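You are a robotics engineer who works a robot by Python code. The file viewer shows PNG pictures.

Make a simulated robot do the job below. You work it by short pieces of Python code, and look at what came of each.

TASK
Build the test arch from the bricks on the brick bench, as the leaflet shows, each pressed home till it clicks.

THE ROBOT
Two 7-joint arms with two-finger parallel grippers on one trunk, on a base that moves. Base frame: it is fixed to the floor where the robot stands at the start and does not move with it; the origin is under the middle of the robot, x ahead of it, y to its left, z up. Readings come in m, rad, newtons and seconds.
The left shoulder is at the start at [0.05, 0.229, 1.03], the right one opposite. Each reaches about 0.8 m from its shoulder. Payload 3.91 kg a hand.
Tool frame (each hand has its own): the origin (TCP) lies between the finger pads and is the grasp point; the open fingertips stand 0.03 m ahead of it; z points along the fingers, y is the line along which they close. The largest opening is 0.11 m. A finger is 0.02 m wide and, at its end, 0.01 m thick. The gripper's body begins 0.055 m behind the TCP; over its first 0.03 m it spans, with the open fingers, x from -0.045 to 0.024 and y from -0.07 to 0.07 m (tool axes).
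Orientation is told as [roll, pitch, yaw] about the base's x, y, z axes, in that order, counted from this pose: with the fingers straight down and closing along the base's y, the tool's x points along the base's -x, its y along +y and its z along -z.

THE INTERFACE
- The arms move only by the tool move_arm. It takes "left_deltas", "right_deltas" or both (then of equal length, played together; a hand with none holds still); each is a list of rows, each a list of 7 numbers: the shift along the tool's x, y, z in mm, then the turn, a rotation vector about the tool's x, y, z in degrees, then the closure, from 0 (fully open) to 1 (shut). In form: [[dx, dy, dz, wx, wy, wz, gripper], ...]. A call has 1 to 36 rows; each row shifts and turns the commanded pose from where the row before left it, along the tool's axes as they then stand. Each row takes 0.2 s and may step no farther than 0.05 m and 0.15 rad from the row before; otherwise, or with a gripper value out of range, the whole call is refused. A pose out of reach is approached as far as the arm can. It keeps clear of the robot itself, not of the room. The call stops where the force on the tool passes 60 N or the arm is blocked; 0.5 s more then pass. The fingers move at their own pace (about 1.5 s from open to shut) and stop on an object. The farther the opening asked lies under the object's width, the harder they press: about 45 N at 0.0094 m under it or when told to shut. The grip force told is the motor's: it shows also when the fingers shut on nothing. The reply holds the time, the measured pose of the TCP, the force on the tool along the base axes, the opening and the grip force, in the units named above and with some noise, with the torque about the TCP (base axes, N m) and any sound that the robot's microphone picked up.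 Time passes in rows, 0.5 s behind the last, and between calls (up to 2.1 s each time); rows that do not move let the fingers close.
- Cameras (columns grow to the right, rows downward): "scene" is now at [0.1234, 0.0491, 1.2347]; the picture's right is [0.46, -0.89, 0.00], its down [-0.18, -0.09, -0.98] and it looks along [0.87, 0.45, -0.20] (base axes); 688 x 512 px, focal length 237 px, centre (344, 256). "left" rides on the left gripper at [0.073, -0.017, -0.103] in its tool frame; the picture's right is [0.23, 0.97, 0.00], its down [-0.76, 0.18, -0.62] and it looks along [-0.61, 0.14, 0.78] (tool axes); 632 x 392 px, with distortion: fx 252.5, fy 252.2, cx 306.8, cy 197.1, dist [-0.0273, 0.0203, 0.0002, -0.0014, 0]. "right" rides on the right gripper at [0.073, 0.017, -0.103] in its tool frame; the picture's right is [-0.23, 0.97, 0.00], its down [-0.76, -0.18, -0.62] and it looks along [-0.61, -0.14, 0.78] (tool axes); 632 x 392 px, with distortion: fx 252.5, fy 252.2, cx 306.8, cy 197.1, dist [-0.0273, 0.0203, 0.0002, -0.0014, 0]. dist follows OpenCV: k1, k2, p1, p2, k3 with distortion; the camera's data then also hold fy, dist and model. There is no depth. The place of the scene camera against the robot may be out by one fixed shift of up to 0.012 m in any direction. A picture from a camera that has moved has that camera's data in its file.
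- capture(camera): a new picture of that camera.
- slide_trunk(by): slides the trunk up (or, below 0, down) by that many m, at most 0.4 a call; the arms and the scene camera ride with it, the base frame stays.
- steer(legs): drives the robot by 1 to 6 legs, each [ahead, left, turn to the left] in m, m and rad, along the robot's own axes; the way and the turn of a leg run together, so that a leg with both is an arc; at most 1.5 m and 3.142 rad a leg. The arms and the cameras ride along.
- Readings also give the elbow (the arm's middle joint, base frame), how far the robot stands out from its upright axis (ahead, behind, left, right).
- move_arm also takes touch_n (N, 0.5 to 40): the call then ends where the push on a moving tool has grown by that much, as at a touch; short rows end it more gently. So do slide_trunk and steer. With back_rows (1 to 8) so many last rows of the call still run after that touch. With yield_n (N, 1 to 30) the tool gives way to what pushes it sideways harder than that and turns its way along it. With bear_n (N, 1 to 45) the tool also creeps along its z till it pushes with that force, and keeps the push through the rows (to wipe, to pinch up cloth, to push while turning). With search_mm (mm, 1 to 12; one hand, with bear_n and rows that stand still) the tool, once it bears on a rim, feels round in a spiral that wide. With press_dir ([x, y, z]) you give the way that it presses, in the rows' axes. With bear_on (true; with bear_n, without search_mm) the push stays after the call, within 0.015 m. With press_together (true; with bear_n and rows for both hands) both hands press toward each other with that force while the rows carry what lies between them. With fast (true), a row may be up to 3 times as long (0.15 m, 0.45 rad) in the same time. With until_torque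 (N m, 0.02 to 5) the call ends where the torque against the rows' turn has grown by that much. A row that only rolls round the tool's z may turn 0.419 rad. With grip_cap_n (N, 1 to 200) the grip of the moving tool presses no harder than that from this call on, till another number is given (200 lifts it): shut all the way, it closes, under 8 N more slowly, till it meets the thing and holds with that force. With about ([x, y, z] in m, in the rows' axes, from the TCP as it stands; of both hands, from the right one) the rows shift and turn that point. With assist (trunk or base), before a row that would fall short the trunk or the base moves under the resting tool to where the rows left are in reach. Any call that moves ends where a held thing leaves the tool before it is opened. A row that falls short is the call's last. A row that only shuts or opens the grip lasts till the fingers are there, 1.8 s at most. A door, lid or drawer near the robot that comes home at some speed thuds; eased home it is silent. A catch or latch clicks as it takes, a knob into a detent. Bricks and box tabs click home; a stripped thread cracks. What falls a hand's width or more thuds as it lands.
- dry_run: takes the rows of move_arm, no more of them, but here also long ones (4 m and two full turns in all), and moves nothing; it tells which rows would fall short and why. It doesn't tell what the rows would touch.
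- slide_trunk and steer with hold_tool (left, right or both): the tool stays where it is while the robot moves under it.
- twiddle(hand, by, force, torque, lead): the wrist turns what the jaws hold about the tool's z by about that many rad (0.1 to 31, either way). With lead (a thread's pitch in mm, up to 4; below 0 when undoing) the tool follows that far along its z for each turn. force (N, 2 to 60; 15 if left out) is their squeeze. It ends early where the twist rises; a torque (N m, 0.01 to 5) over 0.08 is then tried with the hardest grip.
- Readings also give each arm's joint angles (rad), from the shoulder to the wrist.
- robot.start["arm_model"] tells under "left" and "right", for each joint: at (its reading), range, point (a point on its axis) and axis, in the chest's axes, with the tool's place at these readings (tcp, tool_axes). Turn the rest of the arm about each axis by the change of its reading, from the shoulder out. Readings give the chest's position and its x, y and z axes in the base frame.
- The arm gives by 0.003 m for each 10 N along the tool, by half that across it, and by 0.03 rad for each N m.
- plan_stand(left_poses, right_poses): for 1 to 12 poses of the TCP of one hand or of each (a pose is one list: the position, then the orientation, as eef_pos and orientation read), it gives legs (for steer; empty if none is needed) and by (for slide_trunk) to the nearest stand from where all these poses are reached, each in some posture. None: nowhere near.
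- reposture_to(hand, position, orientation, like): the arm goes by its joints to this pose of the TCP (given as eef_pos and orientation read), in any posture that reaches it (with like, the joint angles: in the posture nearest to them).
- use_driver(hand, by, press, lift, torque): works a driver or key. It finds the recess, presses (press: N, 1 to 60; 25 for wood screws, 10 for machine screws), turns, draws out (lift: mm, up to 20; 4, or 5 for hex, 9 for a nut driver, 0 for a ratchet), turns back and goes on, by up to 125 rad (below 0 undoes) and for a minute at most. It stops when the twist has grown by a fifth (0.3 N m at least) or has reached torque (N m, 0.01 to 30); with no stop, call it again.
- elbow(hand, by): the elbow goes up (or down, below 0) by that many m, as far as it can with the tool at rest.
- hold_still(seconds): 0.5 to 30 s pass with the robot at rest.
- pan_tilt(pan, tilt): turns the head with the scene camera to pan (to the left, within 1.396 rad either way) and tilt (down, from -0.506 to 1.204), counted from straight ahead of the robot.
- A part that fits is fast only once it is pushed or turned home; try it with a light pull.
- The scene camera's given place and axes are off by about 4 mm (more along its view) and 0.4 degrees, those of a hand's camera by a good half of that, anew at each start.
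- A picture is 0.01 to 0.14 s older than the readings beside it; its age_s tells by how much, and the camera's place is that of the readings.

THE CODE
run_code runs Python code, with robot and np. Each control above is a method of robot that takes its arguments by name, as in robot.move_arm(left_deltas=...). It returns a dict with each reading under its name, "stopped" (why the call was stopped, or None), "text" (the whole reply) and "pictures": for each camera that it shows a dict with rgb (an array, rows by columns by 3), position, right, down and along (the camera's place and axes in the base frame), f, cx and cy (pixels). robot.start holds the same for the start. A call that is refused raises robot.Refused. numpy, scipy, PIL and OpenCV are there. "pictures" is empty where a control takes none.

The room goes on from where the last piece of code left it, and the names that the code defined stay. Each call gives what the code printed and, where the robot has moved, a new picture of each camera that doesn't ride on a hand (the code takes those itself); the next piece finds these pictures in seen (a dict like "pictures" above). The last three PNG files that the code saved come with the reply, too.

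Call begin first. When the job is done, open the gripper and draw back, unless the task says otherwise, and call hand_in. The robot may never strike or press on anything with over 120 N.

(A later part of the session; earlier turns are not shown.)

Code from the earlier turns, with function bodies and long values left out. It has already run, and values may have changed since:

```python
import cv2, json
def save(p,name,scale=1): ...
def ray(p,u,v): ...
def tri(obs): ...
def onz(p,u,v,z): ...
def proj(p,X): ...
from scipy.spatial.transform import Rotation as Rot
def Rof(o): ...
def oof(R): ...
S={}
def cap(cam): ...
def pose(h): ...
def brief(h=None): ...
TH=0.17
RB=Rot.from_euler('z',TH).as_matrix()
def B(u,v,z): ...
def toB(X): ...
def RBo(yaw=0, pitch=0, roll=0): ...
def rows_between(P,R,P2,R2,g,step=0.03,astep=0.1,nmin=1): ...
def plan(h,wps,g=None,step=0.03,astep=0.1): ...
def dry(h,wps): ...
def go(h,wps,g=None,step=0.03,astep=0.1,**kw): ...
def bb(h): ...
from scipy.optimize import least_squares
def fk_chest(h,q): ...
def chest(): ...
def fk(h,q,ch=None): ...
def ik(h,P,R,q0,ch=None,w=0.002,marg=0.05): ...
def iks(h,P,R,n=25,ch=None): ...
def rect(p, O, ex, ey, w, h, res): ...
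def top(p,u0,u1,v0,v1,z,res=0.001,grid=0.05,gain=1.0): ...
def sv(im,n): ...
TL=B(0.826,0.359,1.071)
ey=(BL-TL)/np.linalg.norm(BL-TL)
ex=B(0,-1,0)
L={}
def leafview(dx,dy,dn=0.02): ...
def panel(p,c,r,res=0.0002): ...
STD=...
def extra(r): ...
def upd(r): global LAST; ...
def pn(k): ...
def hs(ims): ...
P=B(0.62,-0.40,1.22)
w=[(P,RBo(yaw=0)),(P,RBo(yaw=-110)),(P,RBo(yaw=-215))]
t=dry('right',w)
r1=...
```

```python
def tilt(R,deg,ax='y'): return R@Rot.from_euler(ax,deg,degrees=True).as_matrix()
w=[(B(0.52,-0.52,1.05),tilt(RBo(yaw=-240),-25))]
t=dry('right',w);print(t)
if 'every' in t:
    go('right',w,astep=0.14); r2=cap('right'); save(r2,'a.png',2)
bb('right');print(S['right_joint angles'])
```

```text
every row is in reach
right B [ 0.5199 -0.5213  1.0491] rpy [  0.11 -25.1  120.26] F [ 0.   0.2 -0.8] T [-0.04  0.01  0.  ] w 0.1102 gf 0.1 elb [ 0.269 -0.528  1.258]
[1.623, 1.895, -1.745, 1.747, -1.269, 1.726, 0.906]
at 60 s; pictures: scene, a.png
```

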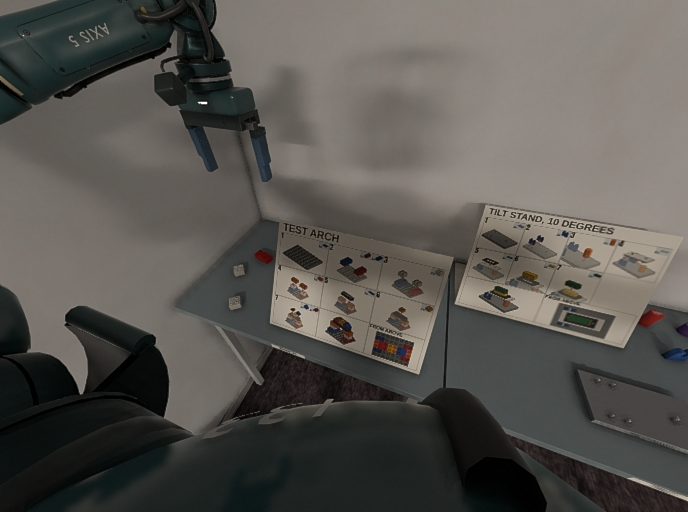

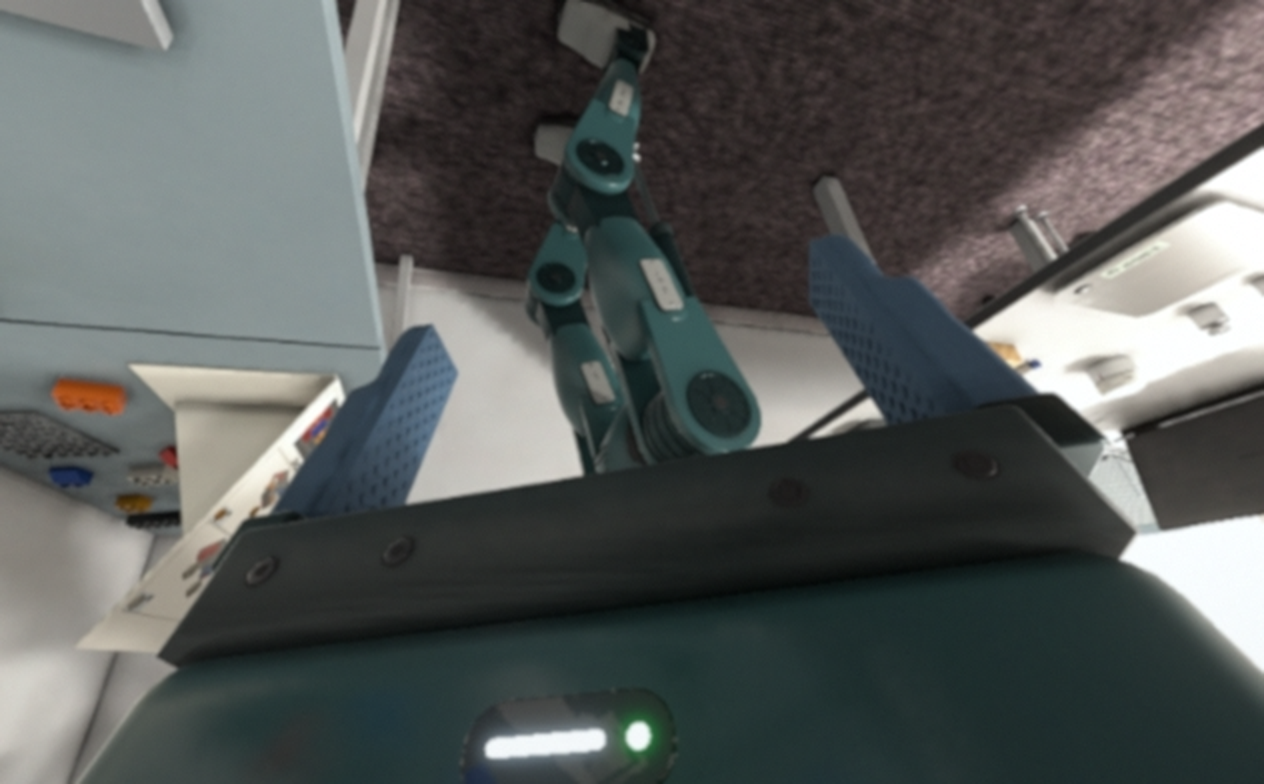

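```python
def onv(p,a,b,v):
    o,d=ray(p,a,b);o=toB(o);d=toB(d);return o+d*(v-o[1])/d[1]
print('chest',toB(S['chest position']))
for k,(a,b) in {'toe':(558,35),'kneefront':(565,165),'thigh':(590,280),'thigh2':(615,350),'hipfront':(640,430),'hipc':(718,408)}.items():
    print(k,onv(r2,a/2,b/2,-0.14),onv(r2,a/2,b/2,-0.20))
print('toe',toB(onz(r2,558/2,35/2,0.02)),toB(onz(r2,535/2,150/2,0.02)))
for k,(a,b) in {'footback':(128,365),'footfront':(340,377),'bench corner':(382,348),'edge':(335,10)}.items(): print(k,toB(onz(r2,a/2,b/2,0.803)))
print('legL',toB(onz(r2,405/2,260/2,0)))
print(toB(tri([(r1,211/2,204/2),(r2,128/2,365/2)])[0]),toB(tri([(r1,386/2,311/2),(r2,340/2,377/2)])[0]),toB(tri([(r1,19/2,377/2),(r2,78/2,647/2)])[0]),toB(tri([(r1,452/2,298/2),(r2,382/2,348/2)])[0]))
w=[(B(0.52,-0.50,1.05),tilt(RBo(yaw=-240),-60))]
t=dry('right',w);print(t)
if 'every' in t:
    go('right',w,astep=0.14); r3=cap('right'); save(r3,'a.png',2)
```

```text
chest [0.298  0.0006 1.2647]
toe [ 0.4031 -0.14    0.1148] [ 0.4227 -0.2     0.2382]
kneefront [ 0.4095 -0.14    0.4668] [ 0.4283 -0.2     0.5467]
thigh [ 0.388  -0.14    0.6821] [ 0.4095 -0.2     0.7354]
thigh2 [ 0.3646 -0.14    0.7874] [ 0.389  -0.2     0.8277]
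hipfront [ 0.3455 -0.14    0.8929] [ 0.3723 -0.2     0.9202]
hipc [ 0.2368 -0.14    0.8587] [ 0.2769 -0.2     0.8902]
toe [ 0.388  -0.0939  0.02  ] [0.3844 0.1718 0.02  ]
footback [ 0.869  -0.0512  0.803 ]
footfront [ 0.6734 -0.0547  0.803 ]
bench corner [ 0.6246 -0.1254  0.803 ]
edge [ 0.6267 -0.4551  0.803 ]
legL [0.6908 0.6525 0.    ]
[ 0.8635 -0.0615  0.8086] [ 0.674  -0.0608  0.8057] [ 0.8224 -0.0637  1.0678] [ 0.6253 -0.1252  0.8026]
every row is in reach
at 62 s; pictures: scene, a.png
```

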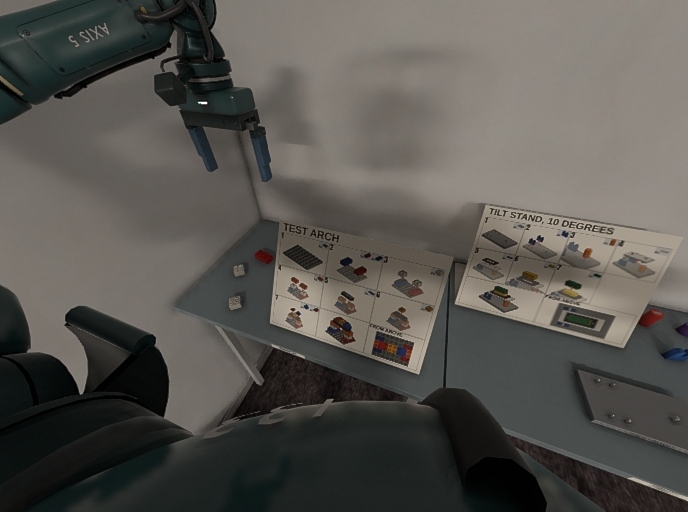

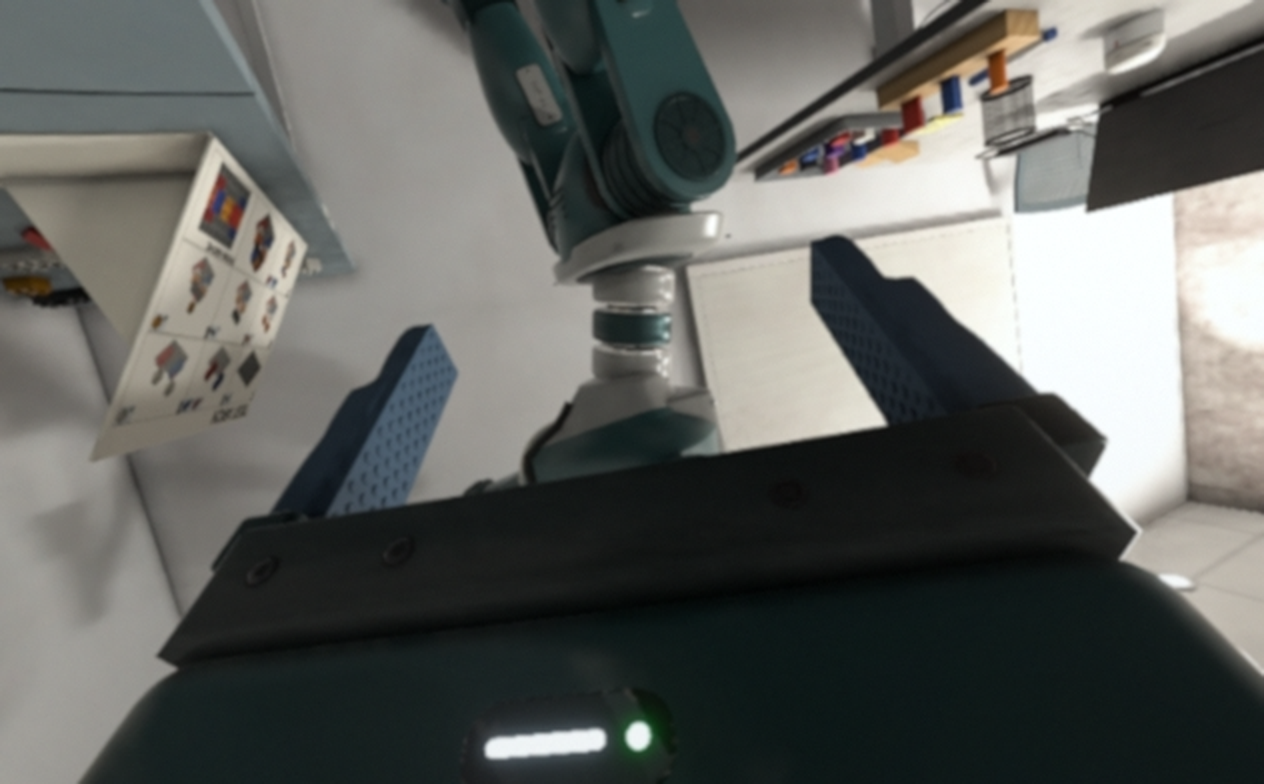

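```python
w=[(B(0.62,-0.40,1.18),tilt(RBo(yaw=-240),-15))]
t=dry('right',w);print(t)
if 'every' in t: go('right',w,astep=0.14)
def stand():
    c,Rc=chest(); cb=toB(c); hd=np.arctan2(Rc[1,0],Rc[0,0])-TH
    print('chest',cb,'heading',round(np.degrees(hd),1),'Lshoulder',toB(c+Rc@np.array([0.05,0.229,0])),'out',S['stands out']); return cb,hd
def shift(du,dv,**kw):
    cb,hd=stand(); a=du*np.cos(hd)+dv*np.sin(hd); l=-du*np.sin(hd)+dv*np.cos(hd)
    r=upd(robot.steer(legs=[[float(a),float(l),0]],**kw)); print(r['stopped']); stand()
r=upd(robot.steer(legs=[[0,0,-0.524]])); print(r['stopped'])
cb,hd=stand()
shift(0.39-cb[0],0.05-cb[1])
bb('left');bb('right')
r4=cap('right'); save(r4,'a.png',2); l3=cap('left'); save(l3,'b.png',2)
```

```text
every row is in reach
None
chest [0.2982 0.0008 1.2647] heading -30.2 Lshoulder [0.4566 0.1736 1.2646] out [0.485, 0.295, 0.56, 0.596]
chest [0.2982 0.0008 1.2647] heading -30.2 Lshoulder [0.4566 0.1736 1.2646] out [0.485, 0.295, 0.56, 0.596]
  >> the trunk leant on something, up to 33 N | stops so far: 1 | stopped in leg 1: the robot was blocked (trunk on something outside, left, 0.78 m up); the commanded pose is now the measured one
stopped in leg 1: the robot was blocked (trunk on something outside, left, 0.78 m up); the commanded pose is now the measured one
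chest [0.3744 0.0408 1.2656] heading -30.2 Lshoulder [0.5327 0.2137 1.2655] out [0.485, 0.295, 0.56, 0.596]
left B [0.9355 0.1302 1.2498] rpy [  0.23  -0.4  -30.31] F [ 0.6 -0.9 -0.3] T [0.01 0.03 0.01] w 0.1104 gf 0.1 elb [0.787 0.374 1.355]
right B [ 0.4507 -0.4676  1.1807] rpy [  0.17 -14.95  89.61] F [ 1.1  0.  -0.2] T [ 0.   -0.03  0.  ] w 0.1102 gf 0.0 elb [ 0.167 -0.464  1.273]
at 69 s; pictures: scene, a.png, b.png
```

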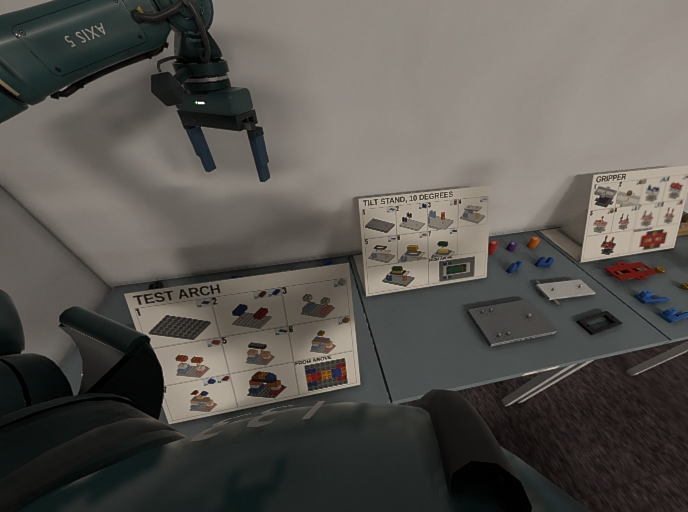

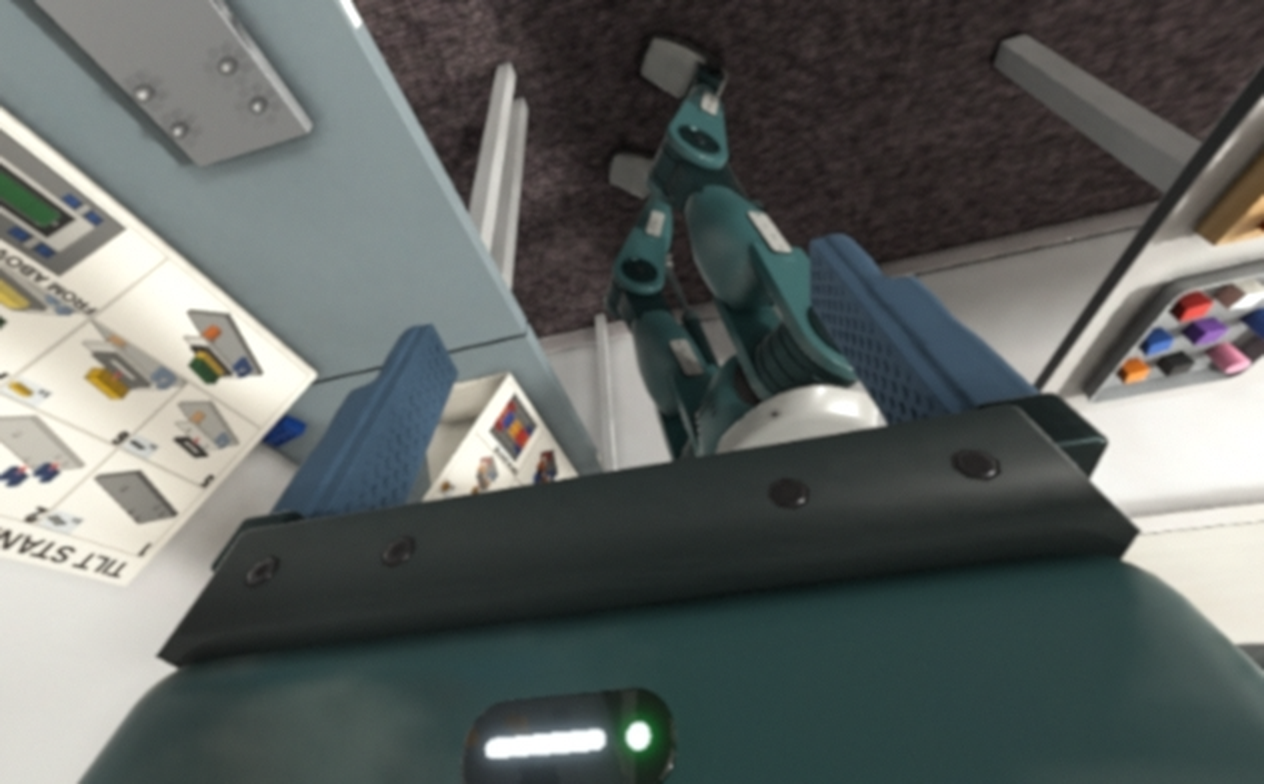

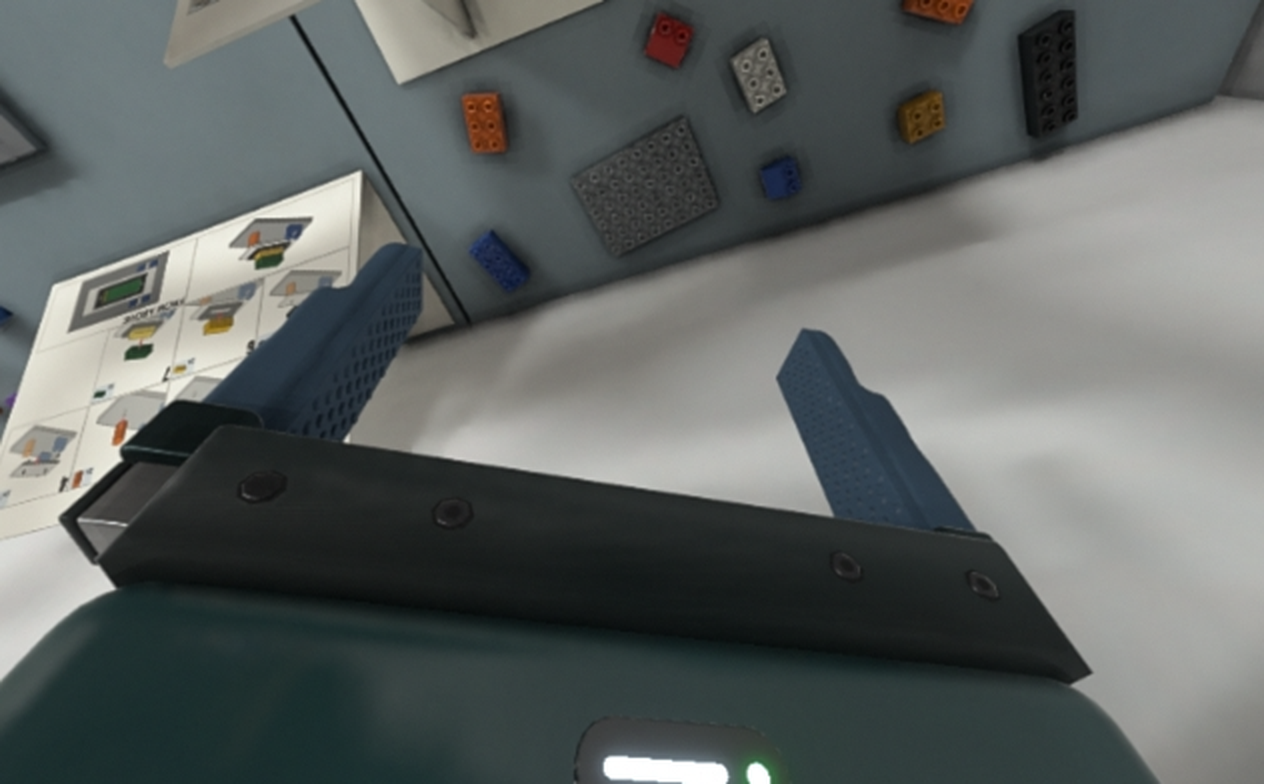

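```python
shift(-0.018,0.0)
def dquad(X,O,e1,l1_,e2,l2_):
    d=X-O;a=np.clip(d@e1,0,l1_);b=np.clip(d@e2,0,l2_)
    return np.linalg.norm(d-a[:,None]*e1-b[:,None]*e2,axis=1)
def mkq(a,b,c):
    a,b,c=map(np.array,(a,b,c));l1_=np.linalg.norm(b-a);l2_=np.linalg.norm(c-a);return a,(b-a)/l1_,l1_,(c-a)/l2_,l2_
OBS={'leaf':mkq((0.675,0.362,0.805),(0.675,-0.065,0.805),(0.826,0.362,1.073)),
     'rib':mkq((0.865,0.32,0.805),(0.865,-0.02,0.805),(0.77,0.32,0.98)),
     'tilt':mkq((0.92,-0.135,0.805),(0.92,-0.56,0.805),(1.075,-0.135,1.073))}
def spheres(h,q,ch=None):
    P,R,pts=fk(h,q,ch);sh,el,wr=pts[1],pts[3],pts[5];out=[]
    for t in np.linspace(0.2,1,7): out.append((sh+(el-sh)*t,0.06,'upper'))
    for t in np.linspace(0,1,12): out.append((el+(wr-el)*t,0.055-0.01*t,'fore'))
    for z in(-0.16,-0.13): out.append((P+R@[0,0,z],0.04,'wrist'))
    for y in(-0.05,-0.025,0,0.025,0.05):
        for z in(-0.075,-0.10): out.append((P+R@[-0.008,y,z],0.033,'body'))
    out.append((P+R@[0.08,-0.017 if h=='left' else 0.017,-0.112],0.033,'cam'))
    for y in(-0.06,0.06):
        for z in(-0.04,-0.01,0.02): out.append((P+R@[0,y,z],0.012,'finger'))
    return toB(np.array([o[0] for o in out])),np.array([o[1] for o in out]),[o[2] for o in out]
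WALLU=1.125;WALLV=0.68
def clear(h,q=None,ch=None):
    if q is None:q=S[h+'_joint angles']
    X,r,n=spheres(h,q,ch);res={}
    for k,o in OBS.items(): res[k]=dquad(X,*o)-r
    res['wall']=WALLU-X[:,0]-r;res['lwall']=WALLV-X[:,1]-r
    return {k:(round(float(v.min()),3),n[int(v.argmin())]) for k,v in res.items()}
def worst(c): 
    k=min(c,key=lambda k:c[k][0]);return (c[k][0],k,c[k][1])
def predict(h,wps,step=0.02):
    P,R=pose(h);q=np.array(S[h+'_joint angles']);out=[]
    for P2,R2 in wps:
        if P2 is None:P2=P
        if R2 is None:R2=R
        rv=Rot.from_matrix(R.T@R2).as_rotvec();n=int(max(1,np.ceil(np.linalg.norm(P2-P)/step),np.ceil(np.linalg.norm(rv)/0.2)))
        wc=(9,);me=0
        for i in range(1,n+1):
            q,e=ik(h,P+(P2-P)*i/n,R@Rot.from_rotvec(rv*i/n).as_matrix(),q,marg=0.01);wc=min(wc,worst(clear(h,q)));me=max(me,e)
        print('  ->',toB(P2).round(3),'worst',wc,'ikerr',round(me,4),'q',q.round(2),'elb',toB(fk(h,q)[2][3]).round(3))
        out.append((wc,me));P,R=P2,R2
    return out
print(clear('left'),S['left_joint angles'])
l4=cap('left')
sv(top(l4,0.8,1.2,-0.2,0.7,0.815,0.0007,gain=1.3),'a.png')
predict('left',[(B(0.98,0.14,1.15),RBo(yaw=0)),(B(1.0,0.14,1.0),RBo(yaw=10)),(B(1.02,0.14,0.86),RBo(yaw=10)),(B(1.02,0.14,0.86),RBo(yaw=100))])
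```

```text
chest [0.3744 0.0408 1.2656] heading -30.2 Lshoulder [0.5327 0.2137 1.2655] out [0.485, 0.295, 0.56, 0.596]
  >> stops so far: 1
None
chest [0.3583 0.0411 1.2657] heading -30.2 Lshoulder [0.5166 0.2139 1.2657] out [0.485, 0.295, 0.56, 0.596]
{'leaf': (0.157, 'finger'), 'rib': (0.265, 'finger'), 'tilt': (0.313, 'finger'), 'wall': (0.143, 'body'), 'lwall': (0.244, 'upper')} [2.183, 1.089, -1.82, 1.646, -1.274, 1.84, -2.581]
  -> [0.98 0.14 1.15] worst (0.1, 'wall', 'fore') ikerr 0.0 q [ 1.99  1.07 -1.93  1.49 -1.38  1.6  -2.23] elb [0.781 0.365 1.327]
  -> [1.   0.14 1.  ] worst (0.073, 'leaf', 'cam') ikerr 0.0 q [ 1.7   1.02 -2.02  1.39 -1.43  1.25 -2.11] elb [0.798 0.344 1.281]
  -> [1.02 0.14 0.86] worst (0.05, 'leaf', 'fore') ikerr 0.0 q [ 1.36  0.81 -2.02  1.01 -1.36  0.99 -2.27] elb [0.813 0.288 1.211]
  -> [1.02 0.14 0.86] worst (0.021, 'wall', 'body') ikerr 0.0 q [ 1.41  0.8  -2.11  1.01 -1.3   0.96 -0.71] elb [0.816 0.283 1.218]
at 71 s; pictures: scene, a.png
```

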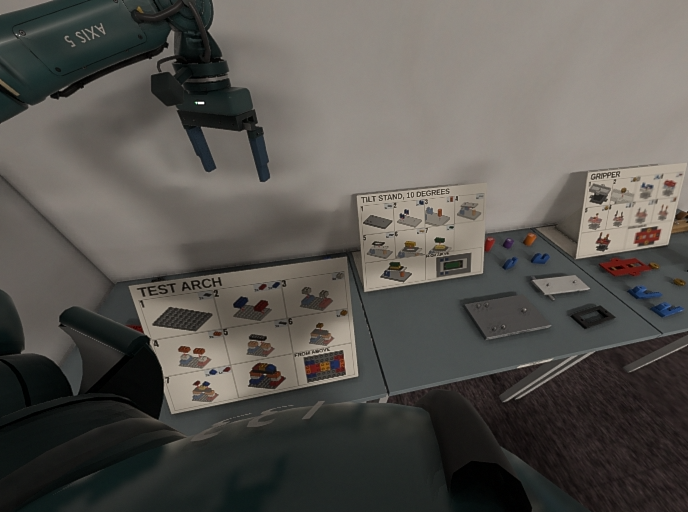

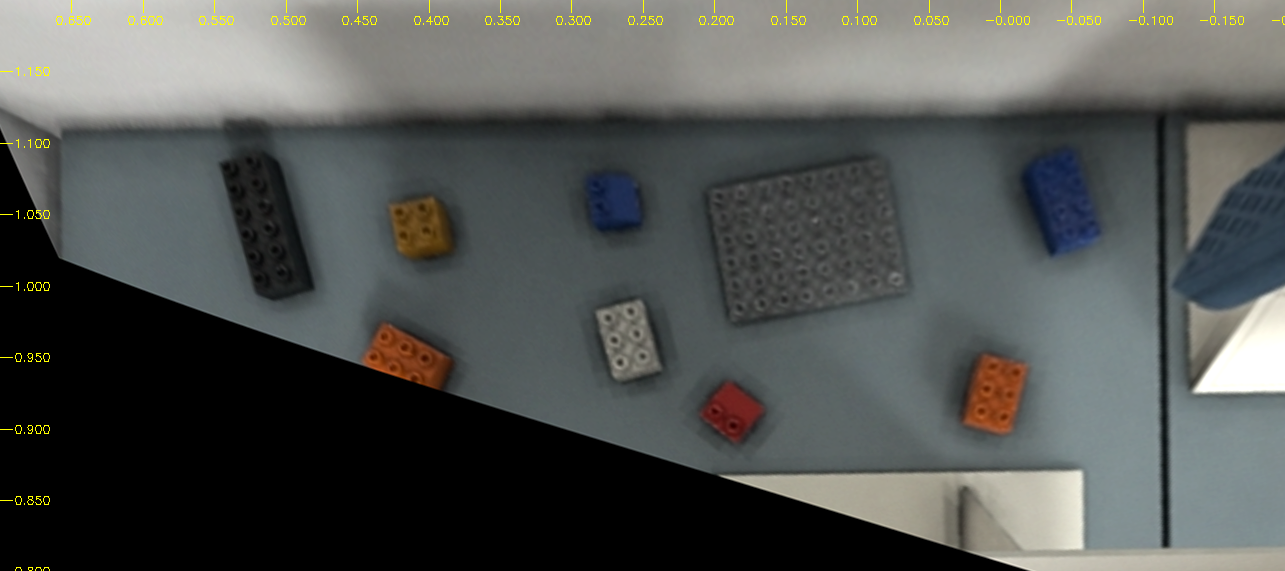

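```python
CAL=[]
def snap(name=None,cam='left'):
    p=cap(cam); p=dict(p); p['P'],p['R']=pose(cam); p['w']=S[cam+'_gripper_width']
    if name: save(p,name,2)
    return p
def st(h='left'):
    bb(h); print('   q',S[h+'_joint angles'],'clear',worst(clear(h)),'chest',toB(S['chest position']))
def safe(wps,h='left',minc=0.015,verbose=False,**kw):
    import io,contextlib
    buf=io.StringIO()
    with contextlib.redirect_stdout(buf): o=predict(h,wps)
    t=dry(h,wps)
    ok=all(a[0]>=minc and e<0.002 for a,e in o) and 'every' in t
    if verbose or not ok: print(buf.getvalue(),t)
    if not ok: raise RuntimeError('not safe')
    r=go(h,wps,**kw); st(h); return r
safe([(B(0.98,0.14,1.15),RBo(yaw=10))]); CAL.append(snap())
safe([(B(1.0,0.14,1.02),RBo(yaw=10))]); CAL.append(snap('a.png'))
safe([(B(1.01,0.14,0.94),RBo(yaw=10))]); CAL.append(snap('b.png'))
print(CAL[-1]['position'],CAL[-1]['P'],CAL[-1]['age_s'])
```

```text
>> stops so far: 1
left B [0.9802 0.14   1.1495] rpy [-0.23  0.34 10.08] F [ 0.4 -0.3  0.8] T [0.02 0.01 0.  ] w 0.1104 gf 0.1 elb [0.782 0.363 1.33 ]
   q [1.986, 1.072, -1.927, 1.482, -1.374, 1.6, -2.061] clear (0.093, 'wall', 'body') chest [0.3583 0.0405 1.2678]
  >> stops so far: 1
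left B [1.0018 0.1396 1.0219] rpy [ 0.23 -0.23  9.91] F [0.1 0.3 1.1] T [-0.02 -0.02 -0.03] w 0.1104 gf 0.0 elb [0.797 0.347 1.291]
   q [1.763, 1.023, -2.028, 1.401, -1.424, 1.302, -2.105] clear (0.075, 'wall', 'body') chest [0.358  0.0401 1.2621]
  >> stops so far: 1
left B [1.008  0.1408 0.9411] rpy [ 0.11 -0.29 10.08] F [ 0.5 -0.5  0.3] T [0.   0.02 0.  ] w 0.1104 gf 0.1 elb [0.807 0.323 1.257]
   q [1.559, 0.946, -2.032, 1.26, -1.431, 1.122, -2.155] clear (0.066, 'wall', 'body') chest [0.3582 0.041  1.2696]
[0.9076 0.2689 1.0424] [0.9697 0.3093 0.9411] 0.043
at 75 s; pictures: scene, a.png, b.png
```

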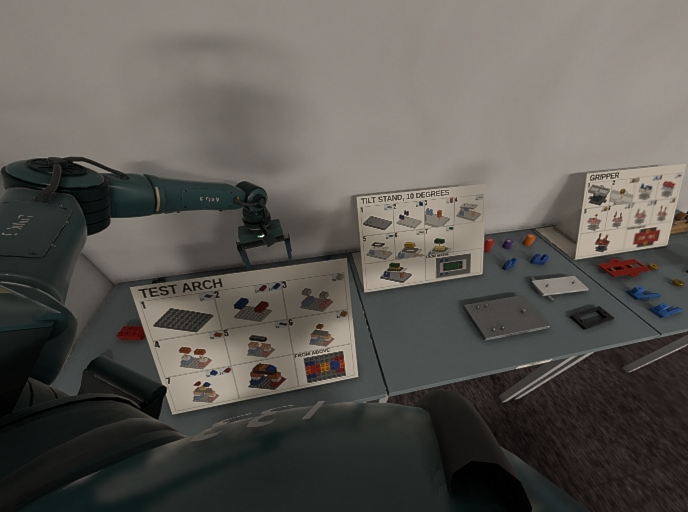

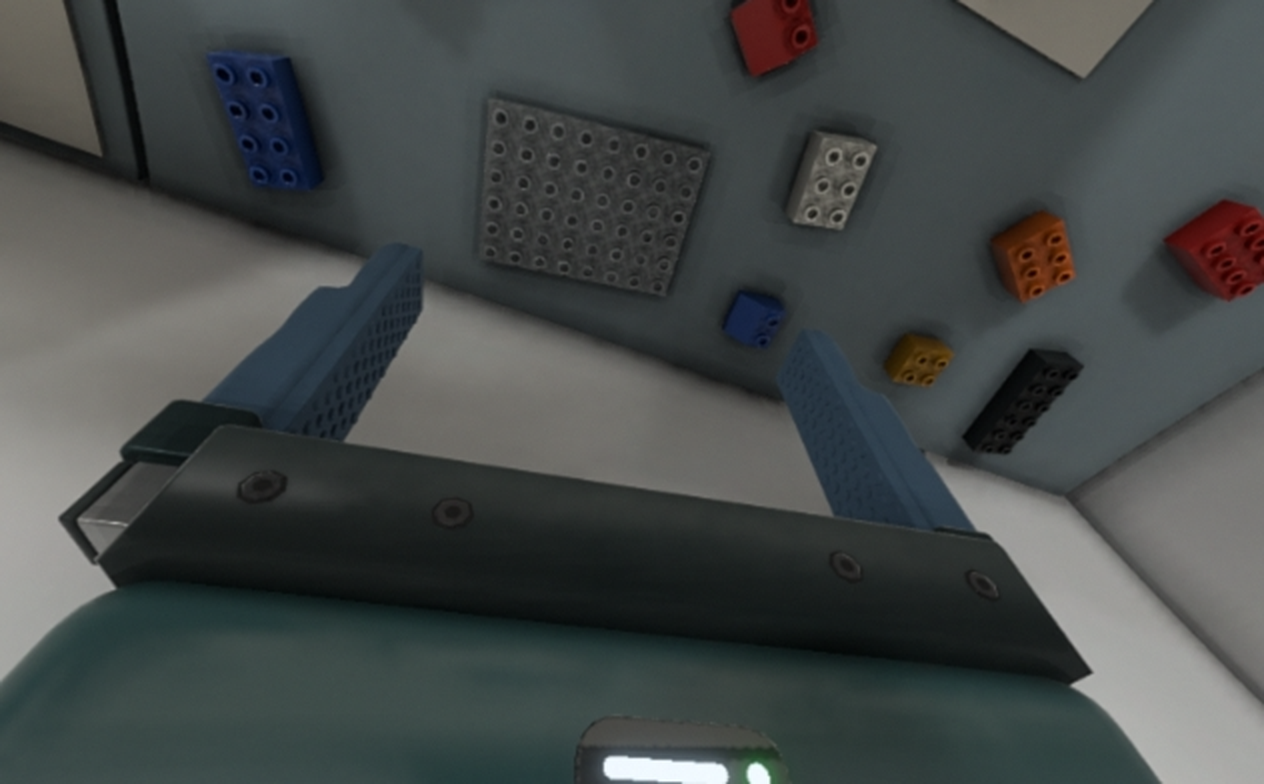

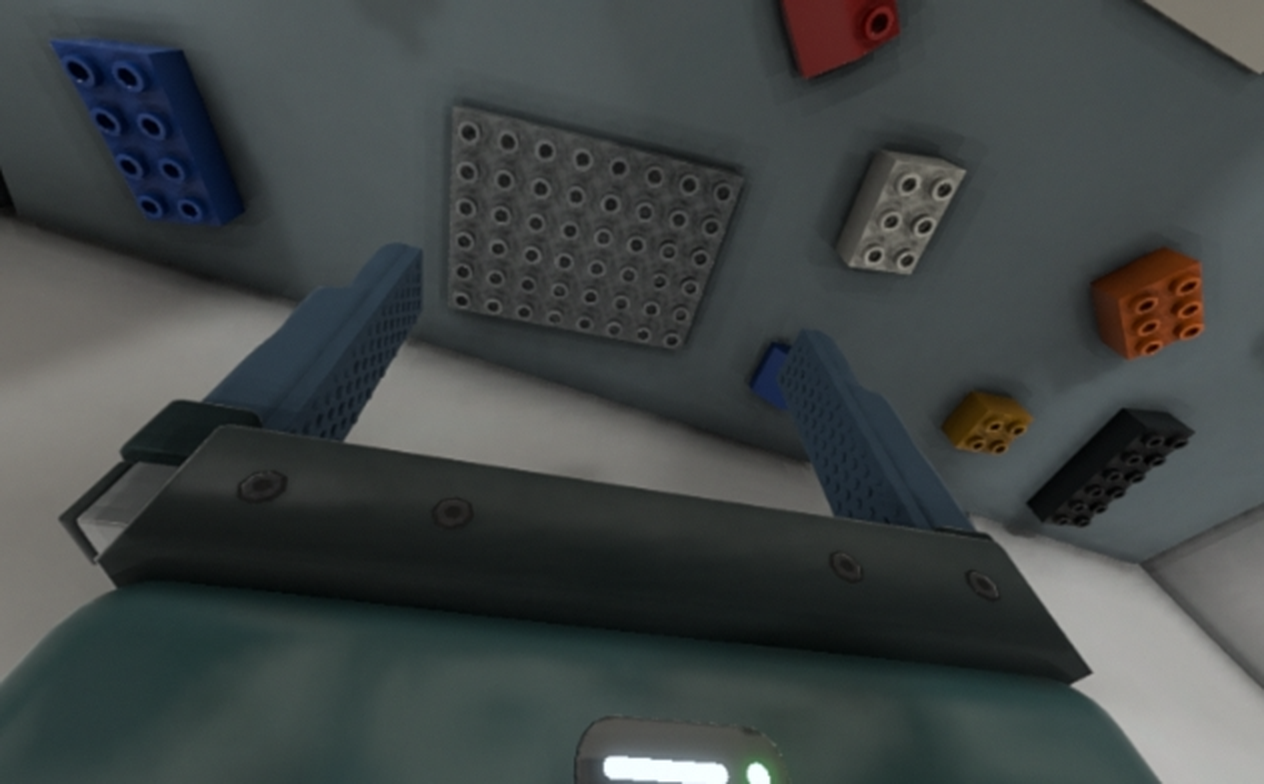

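```python
STD=STD+('stops so far',)
def still(s=0.5): return upd(robot.hold_still(seconds=s))
for i in range(3):
    still(); p=snap(); print(toB(p['P']),S['left_orientation'],toB(p['position']),toB(S['chest position']))
CAL[-1]=p
for P,R in [(B(1.02,0.135,0.88),RBo(yaw=10)),(B(1.01,0.135,0.90),RBo(yaw=55)),(B(1.01,0.135,0.88),RBo(yaw=100)),(B(1.0,0.12,0.96),RBo(yaw=100)),(B(0.98,0.10,0.95),RBo(yaw=135)),(B(1.0,0.12,0.95),RBo(yaw=60,pitch=-12)),(B(1.0,0.16,0.93),RBo(yaw=-25))]:
    safe([(P,R)],astep=0.14); still(); CAL.append(snap())
save(CAL[3],'a.png',2);save(CAL[5],'b.png',2);save(CAL[7],'c.png',2)
```

```text
>> left_mean force: [0.06, 0.0, -0.38] | right_mean force: [0.22, -0.23, 0.03]
[1.0079 0.1405 0.9414] [0.003, -0.006, 0.343] [0.9398 0.1113 1.0427] [0.3582 0.041  1.2696]
  >> left_mean force: [0.31, -0.15, -0.23] | right_mean force: [-0.17, -0.1, -0.27]
[1.0079 0.1405 0.9416] [0.003, -0.006, 0.343] [0.9398 0.1113 1.0428] [0.3582 0.041  1.2696]
  >> left_mean force: [0.07, 0.11, -0.34] | right_mean force: [-0.33, -0.24, -0.59]
[1.008  0.1406 0.9416] [0.003, -0.006, 0.343] [0.9399 0.1114 1.0428] [0.3582 0.041  1.2696]
left B [1.021  0.1367 0.8775] rpy [-0.11  0.29 10.08] F [-1.  -0.6 -0.2] T [0.   0.01 0.01] w 0.1104 gf 0.0 elb [0.811 0.289 1.217]
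   q [1.384, 0.824, -1.997, 1.031, -1.37, 1.026, -2.264] clear (0.053, 'wall', 'body') chest [0.358  0.0411 1.2696]
  >> left_mean force: [-0.22, -0.26, -0.19] | right_mean force: [-0.08, 0.29, -0.01]
left B [1.0099 0.1341 0.8999] rpy [-0.06 -0.23 55.41] F [-0.2 -0.8 -0.3] T [ 0.01 -0.    0.01] w 0.1104 gf 0.1 elb [0.811 0.305 1.242]
   q [1.494, 0.869, -2.087, 1.162, -1.377, 1.026, -1.396] clear (0.036, 'wall', 'body') chest [0.3564 0.0408 1.267 ]
  >> left_mean force: [-0.47, -0.01, 0.05] | right_mean force: [0.16, 0.24, -0.22]
left B [1.0098 0.1349 0.8802] rpy [  0.06   0.17 100.1 ] F [ 0.2 -1.3  0.3] T [-0.03 -0.05  0.  ] w 0.1104 gf 0.0 elb [0.815 0.292 1.235]
   q [1.456, 0.833, -2.119, 1.11, -1.332, 0.97, -0.644] clear (0.035, 'wall', 'body') chest [0.3566 0.0417 1.2703]
  >> left_mean force: [0.09, -0.3, -0.25] | right_mean force: [0.6, -0.13, 0.22]
left B [1.0011 0.1198 0.959 ] rpy [ 0.06  0.17 99.92] F [-0.3  0.9  0.1] T [ 0.04 -0.02  0.02] w 0.1104 gf 0.0 elb [0.807 0.315 1.276]
   q [1.644, 0.916, -2.108, 1.309, -1.389, 1.119, -0.534] clear (0.044, 'wall', 'body') chest [0.3565 0.0417 1.2703]
  >> left_mean force: [0.14, 0.15, 0.06] | right_mean force: [-0.02, 0.17, 0.11]
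left B [0.9794 0.0992 0.9504] rpy [ -0.17   0.   135.45] F [ 0.4 -0.8 -0.2] T [0.   0.01 0.03] w 0.1104 gf 0.1 elb [0.814 0.306 1.28 ]
   q [1.695, 0.881, -2.192, 1.395, -1.386, 1.072, 0.19] clear (0.044, 'wall', 'cam') chest [0.3578 0.0409 1.2665]
  >> left_mean force: [-0.16, 0.1, 0.34] | right_mean force: [0.12, -0.09, -0.33]
left B [0.9988 0.1218 0.9503] rpy [  0.11 -11.75  59.76] F [-0.8  0.3  0. ] T [ 0.03 -0.01 -0.03] w 0.1104 gf 0.1 elb [0.816 0.293 1.278]
   q [1.672, 0.841, -2.185, 1.358, -1.573, 1.164, -1.038] clear (0.052, 'wall', 'body') chest [0.3578 0.0409 1.2665]
  >> left_mean force: [0.25, -0.27, -0.01] | right_mean force: [0.29, -0.03, 0.21]
left B [1.0008 0.1582 0.9306] rpy [  0.17  -0.06 -25.1 ] F [-0.3  0.8 -0.4] T [ 0.02 -0.   -0.04] w 0.1104 gf 0.2 elb [0.801 0.335 1.261]
   q [1.58, 0.981, -2.105, 1.295, -1.41, 1.068, -2.78] clear (0.062, 'wall', 'body') chest [0.3583 0.0398 1.2719]
  >> left_mean force: [0.19, 0.39, 0.01] | right_mean force: [0.24, 0.18, -0.15]
at 92 s; pictures: scene, a.png, b.png, c.png
```

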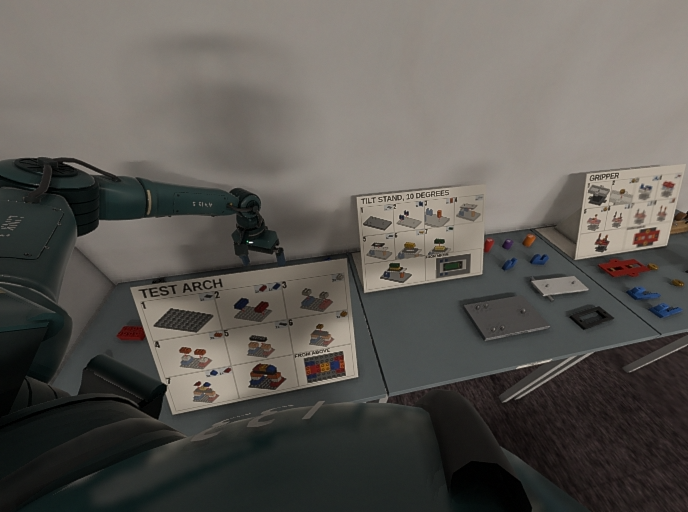

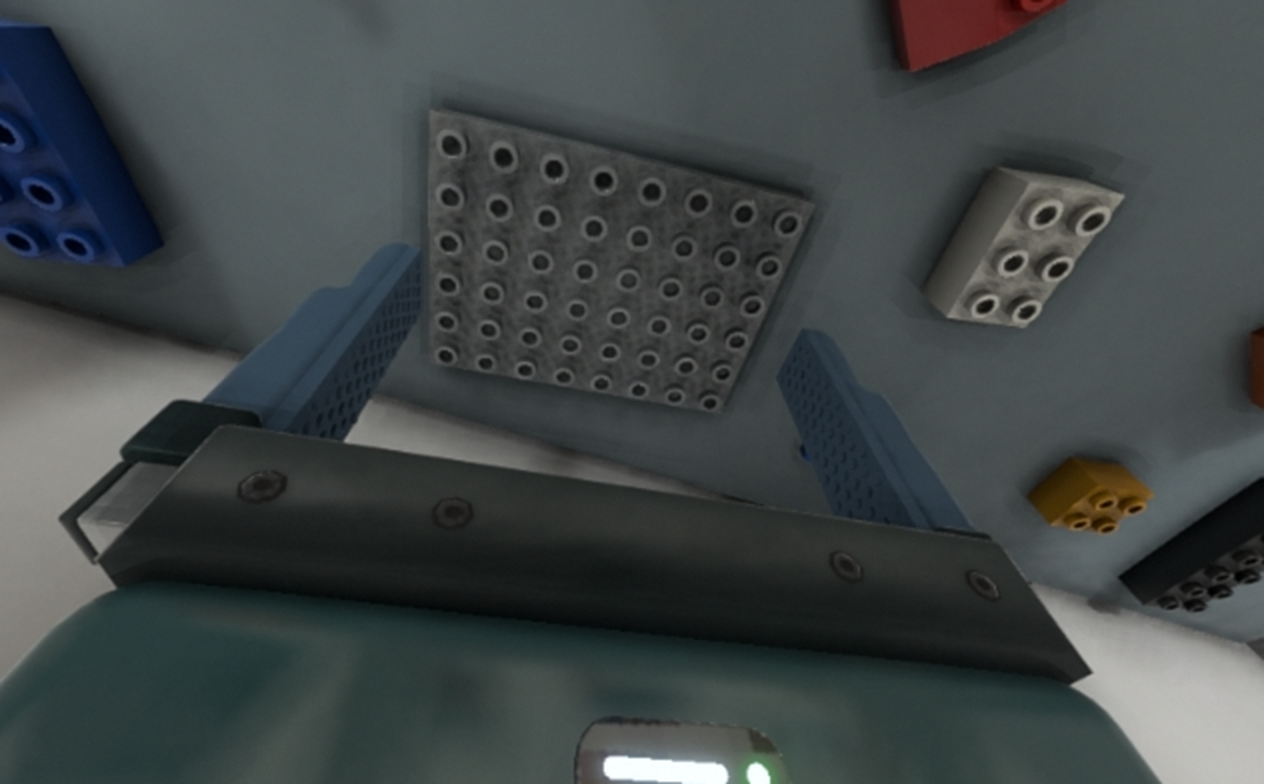

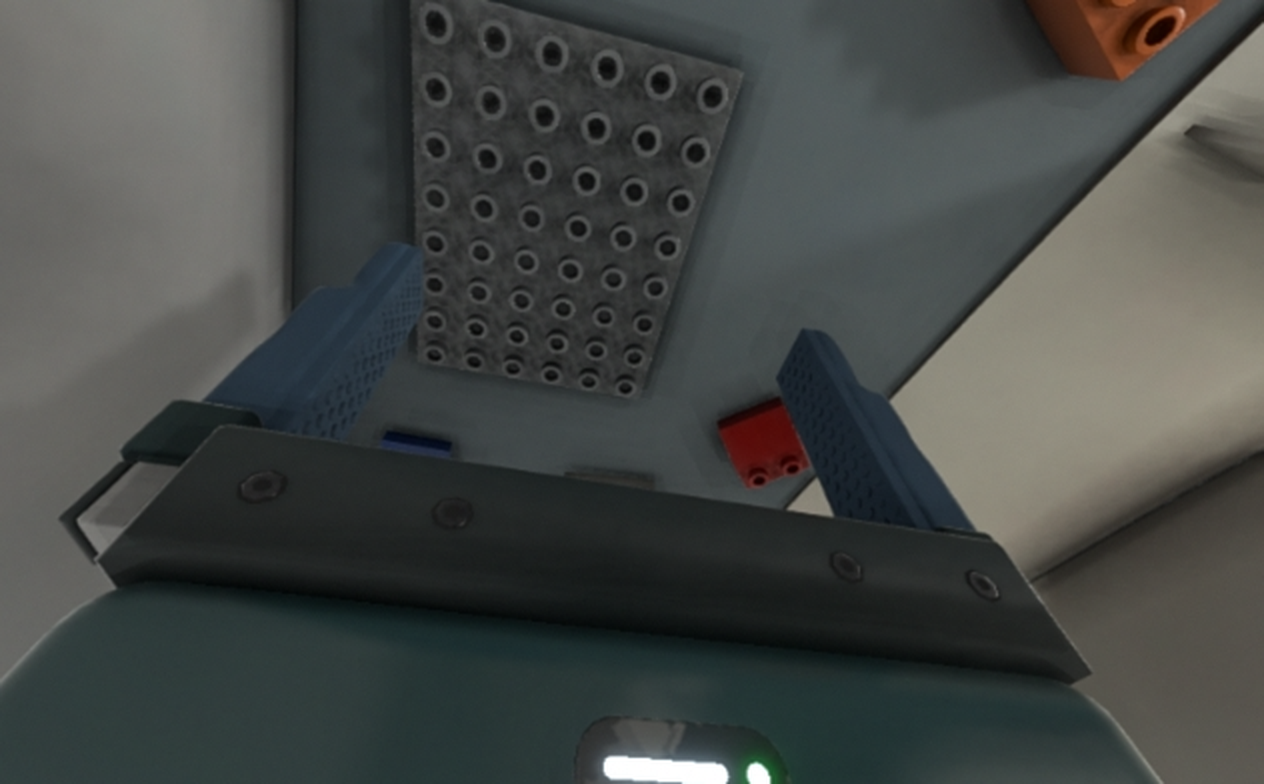

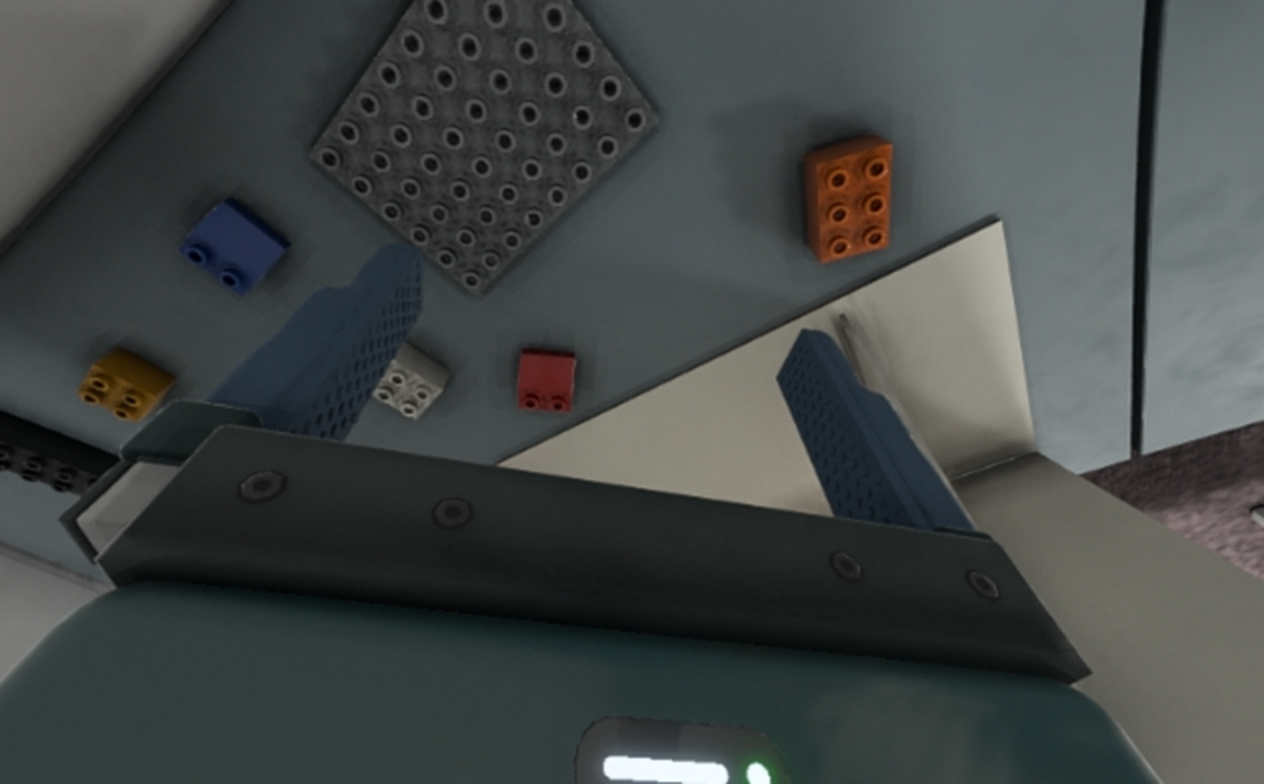

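```python
STD=STD+('left_mean','right_mean')
def corr(p,x):
    Rn=np.stack([p['right'],p['down'],p['along']],1);U,_,Vt=np.linalg.svd(Rn);Rn=U@Vt
    Rt=Rn@Rot.from_rotvec(x[3:6]).as_matrix();q=dict(p)
    q['position']=np.array(p['position'])+Rn@x[:3];q['right'],q['down'],q['along']=Rt.T;return q
def ringk(res,rr=0.0037,wd=0.0008):
    n=int(0.0062/res);y,x=np.mgrid[-n:n+1,-n:n+1]*res;r=np.hypot(x,y)
    k=np.exp(-0.5*((r-rr)/wd)**2);m=(r<0.006);k=(k-k[m].mean())*m;return (k/np.linalg.norm(k)).astype(np.float32)
def grid(c,yaw,nx,ny,z,pit=0.016):
    # nx along local x (yaw=0: along -v), ny along local y (yaw=0: +u)
    a=np.radians(yaw);e1=np.array([np.sin(a),-np.cos(a)]);e2=np.array([np.cos(a),np.sin(a)])
    return np.array([np.r_[np.array(c[:2])+(i-(nx-1)/2)*pit*e1+(j-(ny-1)/2)*pit*e2,z] for i in range(nx) for j in range(ny)])
def find_ring(p,Xb,win=0.005,res=0.0002,rr=0.0037):
    half=win+0.0064;n=int(round(half/res));half=n*res
    im=rect(p,B(Xb[0]+half,Xb[1]+half,Xb[2]),B(0,-1,0),B(-1,0,0),2*half+res*1.01,2*half+res*1.01,res).astype(np.float32).sum(2)
    k=ringk(res,rr);m=cv2.matchTemplate(im,k,cv2.TM_CCOEFF_NORMED);i,j=np.unravel_index(m.argmax(),m.shape)
    if i in(0,m.shape[0]-1) or j in(0,m.shape[1]-1): return None,0
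    di=0.5*(m[i-1,j]-m[i+1,j])/(m[i-1,j]-2*m[i,j]+m[i+1,j]);dj=0.5*(m[i,j-1]-m[i,j+1])/(m[i,j-1]-2*m[i,j]+m[i,j+1])
    c=(m.shape[0]-1)/2
    return np.array([Xb[0]-(i+di-c)*res,Xb[1]-(j+dj-c)*res,Xb[2]]),float(m[i,j])
ims=[top(CAL[i],0.96,1.11,0.05,0.22,0.811,0.00025,grid=0.02,gain=1.6) for i in (3,5)]
sv(hs(ims),'a.png')
```

```text
at 92 s; pictures: a.png
```

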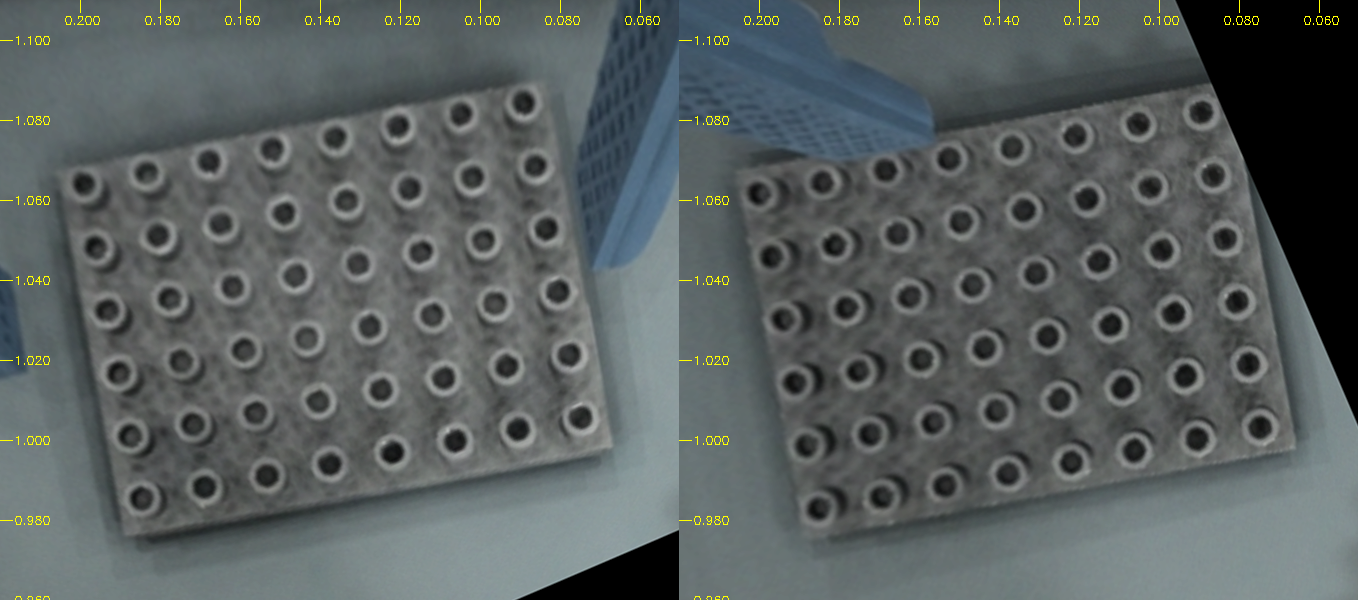

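```python
def B3(X): return np.asarray(X)@RB.T
def inimg(uv,m=8): return m<uv[0]<632-m and m<uv[1]<392-m
XC=np.zeros(6);pl=np.array([1.034,0.136,10.5,0.811,0.016])
for it in range(2):
    obs=[]
    for k,p in enumerate(CAL):
        if k<1: continue
        pc=corr(p,XC);g=grid(pl[:2],pl[2],8,6,pl[3],pl[4])
        for i,X in enumerate(g):
            if not inimg(proj(pc,B3(X))[0]): continue
            Y,s=find_ring(pc,X,win=0.005 if it==0 else 0.002)
            if s>0.6: obs.append((k,i,proj(pc,B3(Y))[0]))
    K=np.array([o[0] for o in obs]);I=np.array([o[1] for o in obs]);UV=np.array([o[2] for o in obs])
    def res_(x):
        g=B3(grid(x[6:8],x[8],8,6,x[9],x[10]));out=np.zeros_like(UV)
        for k in set(K): out[K==k]=proj(corr(CAL[k],x[:6]),g[I[K==k]])-UV[K==k]
        return np.r_[out.ravel(),x[:3]/0.003*0.3,x[3:6]/0.005*0.3]
    s=least_squares(res_,np.r_[XC,pl],loss='soft_l1',f_scale=0.4,x_scale=[1e-3]*8+[0.1,1e-3,1e-4])
    XC=s.x[:6];pl=s.x[6:];e=s.fun[:-6].reshape(-1,2)
    print(XC,pl,len(obs),e.std(0))
for k in sorted(set(K)): print(k,(K==k).sum(),e[K==k].mean(0).round(2),e[K==k].std(0).round(2))
print(np.sqrt(np.diag(np.linalg.inv(s.jac.T@s.jac)))*0.3*1000)
```

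```text
[-0.0011 -0.001  -0.0053 -0.0102  0.002   0.0065] [ 1.0336  0.1361 10.1063  0.8135  0.0162] 397 [0.4296 0.4458]
[-0.0011 -0.0009 -0.0053 -0.0101  0.0019  0.0066] [ 1.0336  0.1361 10.0966  0.8135  0.0162] 392 [0.4302 0.4436]
1 30 [-0.19  0.45] [0.12 0.11]
2 44 [ 0.1  -0.65] [0.17 0.11]
3 48 [ 0.17 -0.31] [0.14 0.13]
4 48 [-0.88  0.46] [0.21 0.29]
5 47 [-0.02 -0.03] [0.11 0.3 ]
6 46 [ 0.02 -0.42] [0.22 0.09]
7 43 [-0.03  0.19] [0.3 0.2]
8 45 [0.6  0.03] [0.19 0.14]
9 41 [-0.06  0.54] [0.28 0.3 ]
[ 0.1205  0.1644  0.2968  0.6046  0.8321  1.0705  0.0379  0.0432 77.4852  0.3127  0.0236]
at 92 s; pictures: none, as the robot has not moved
```

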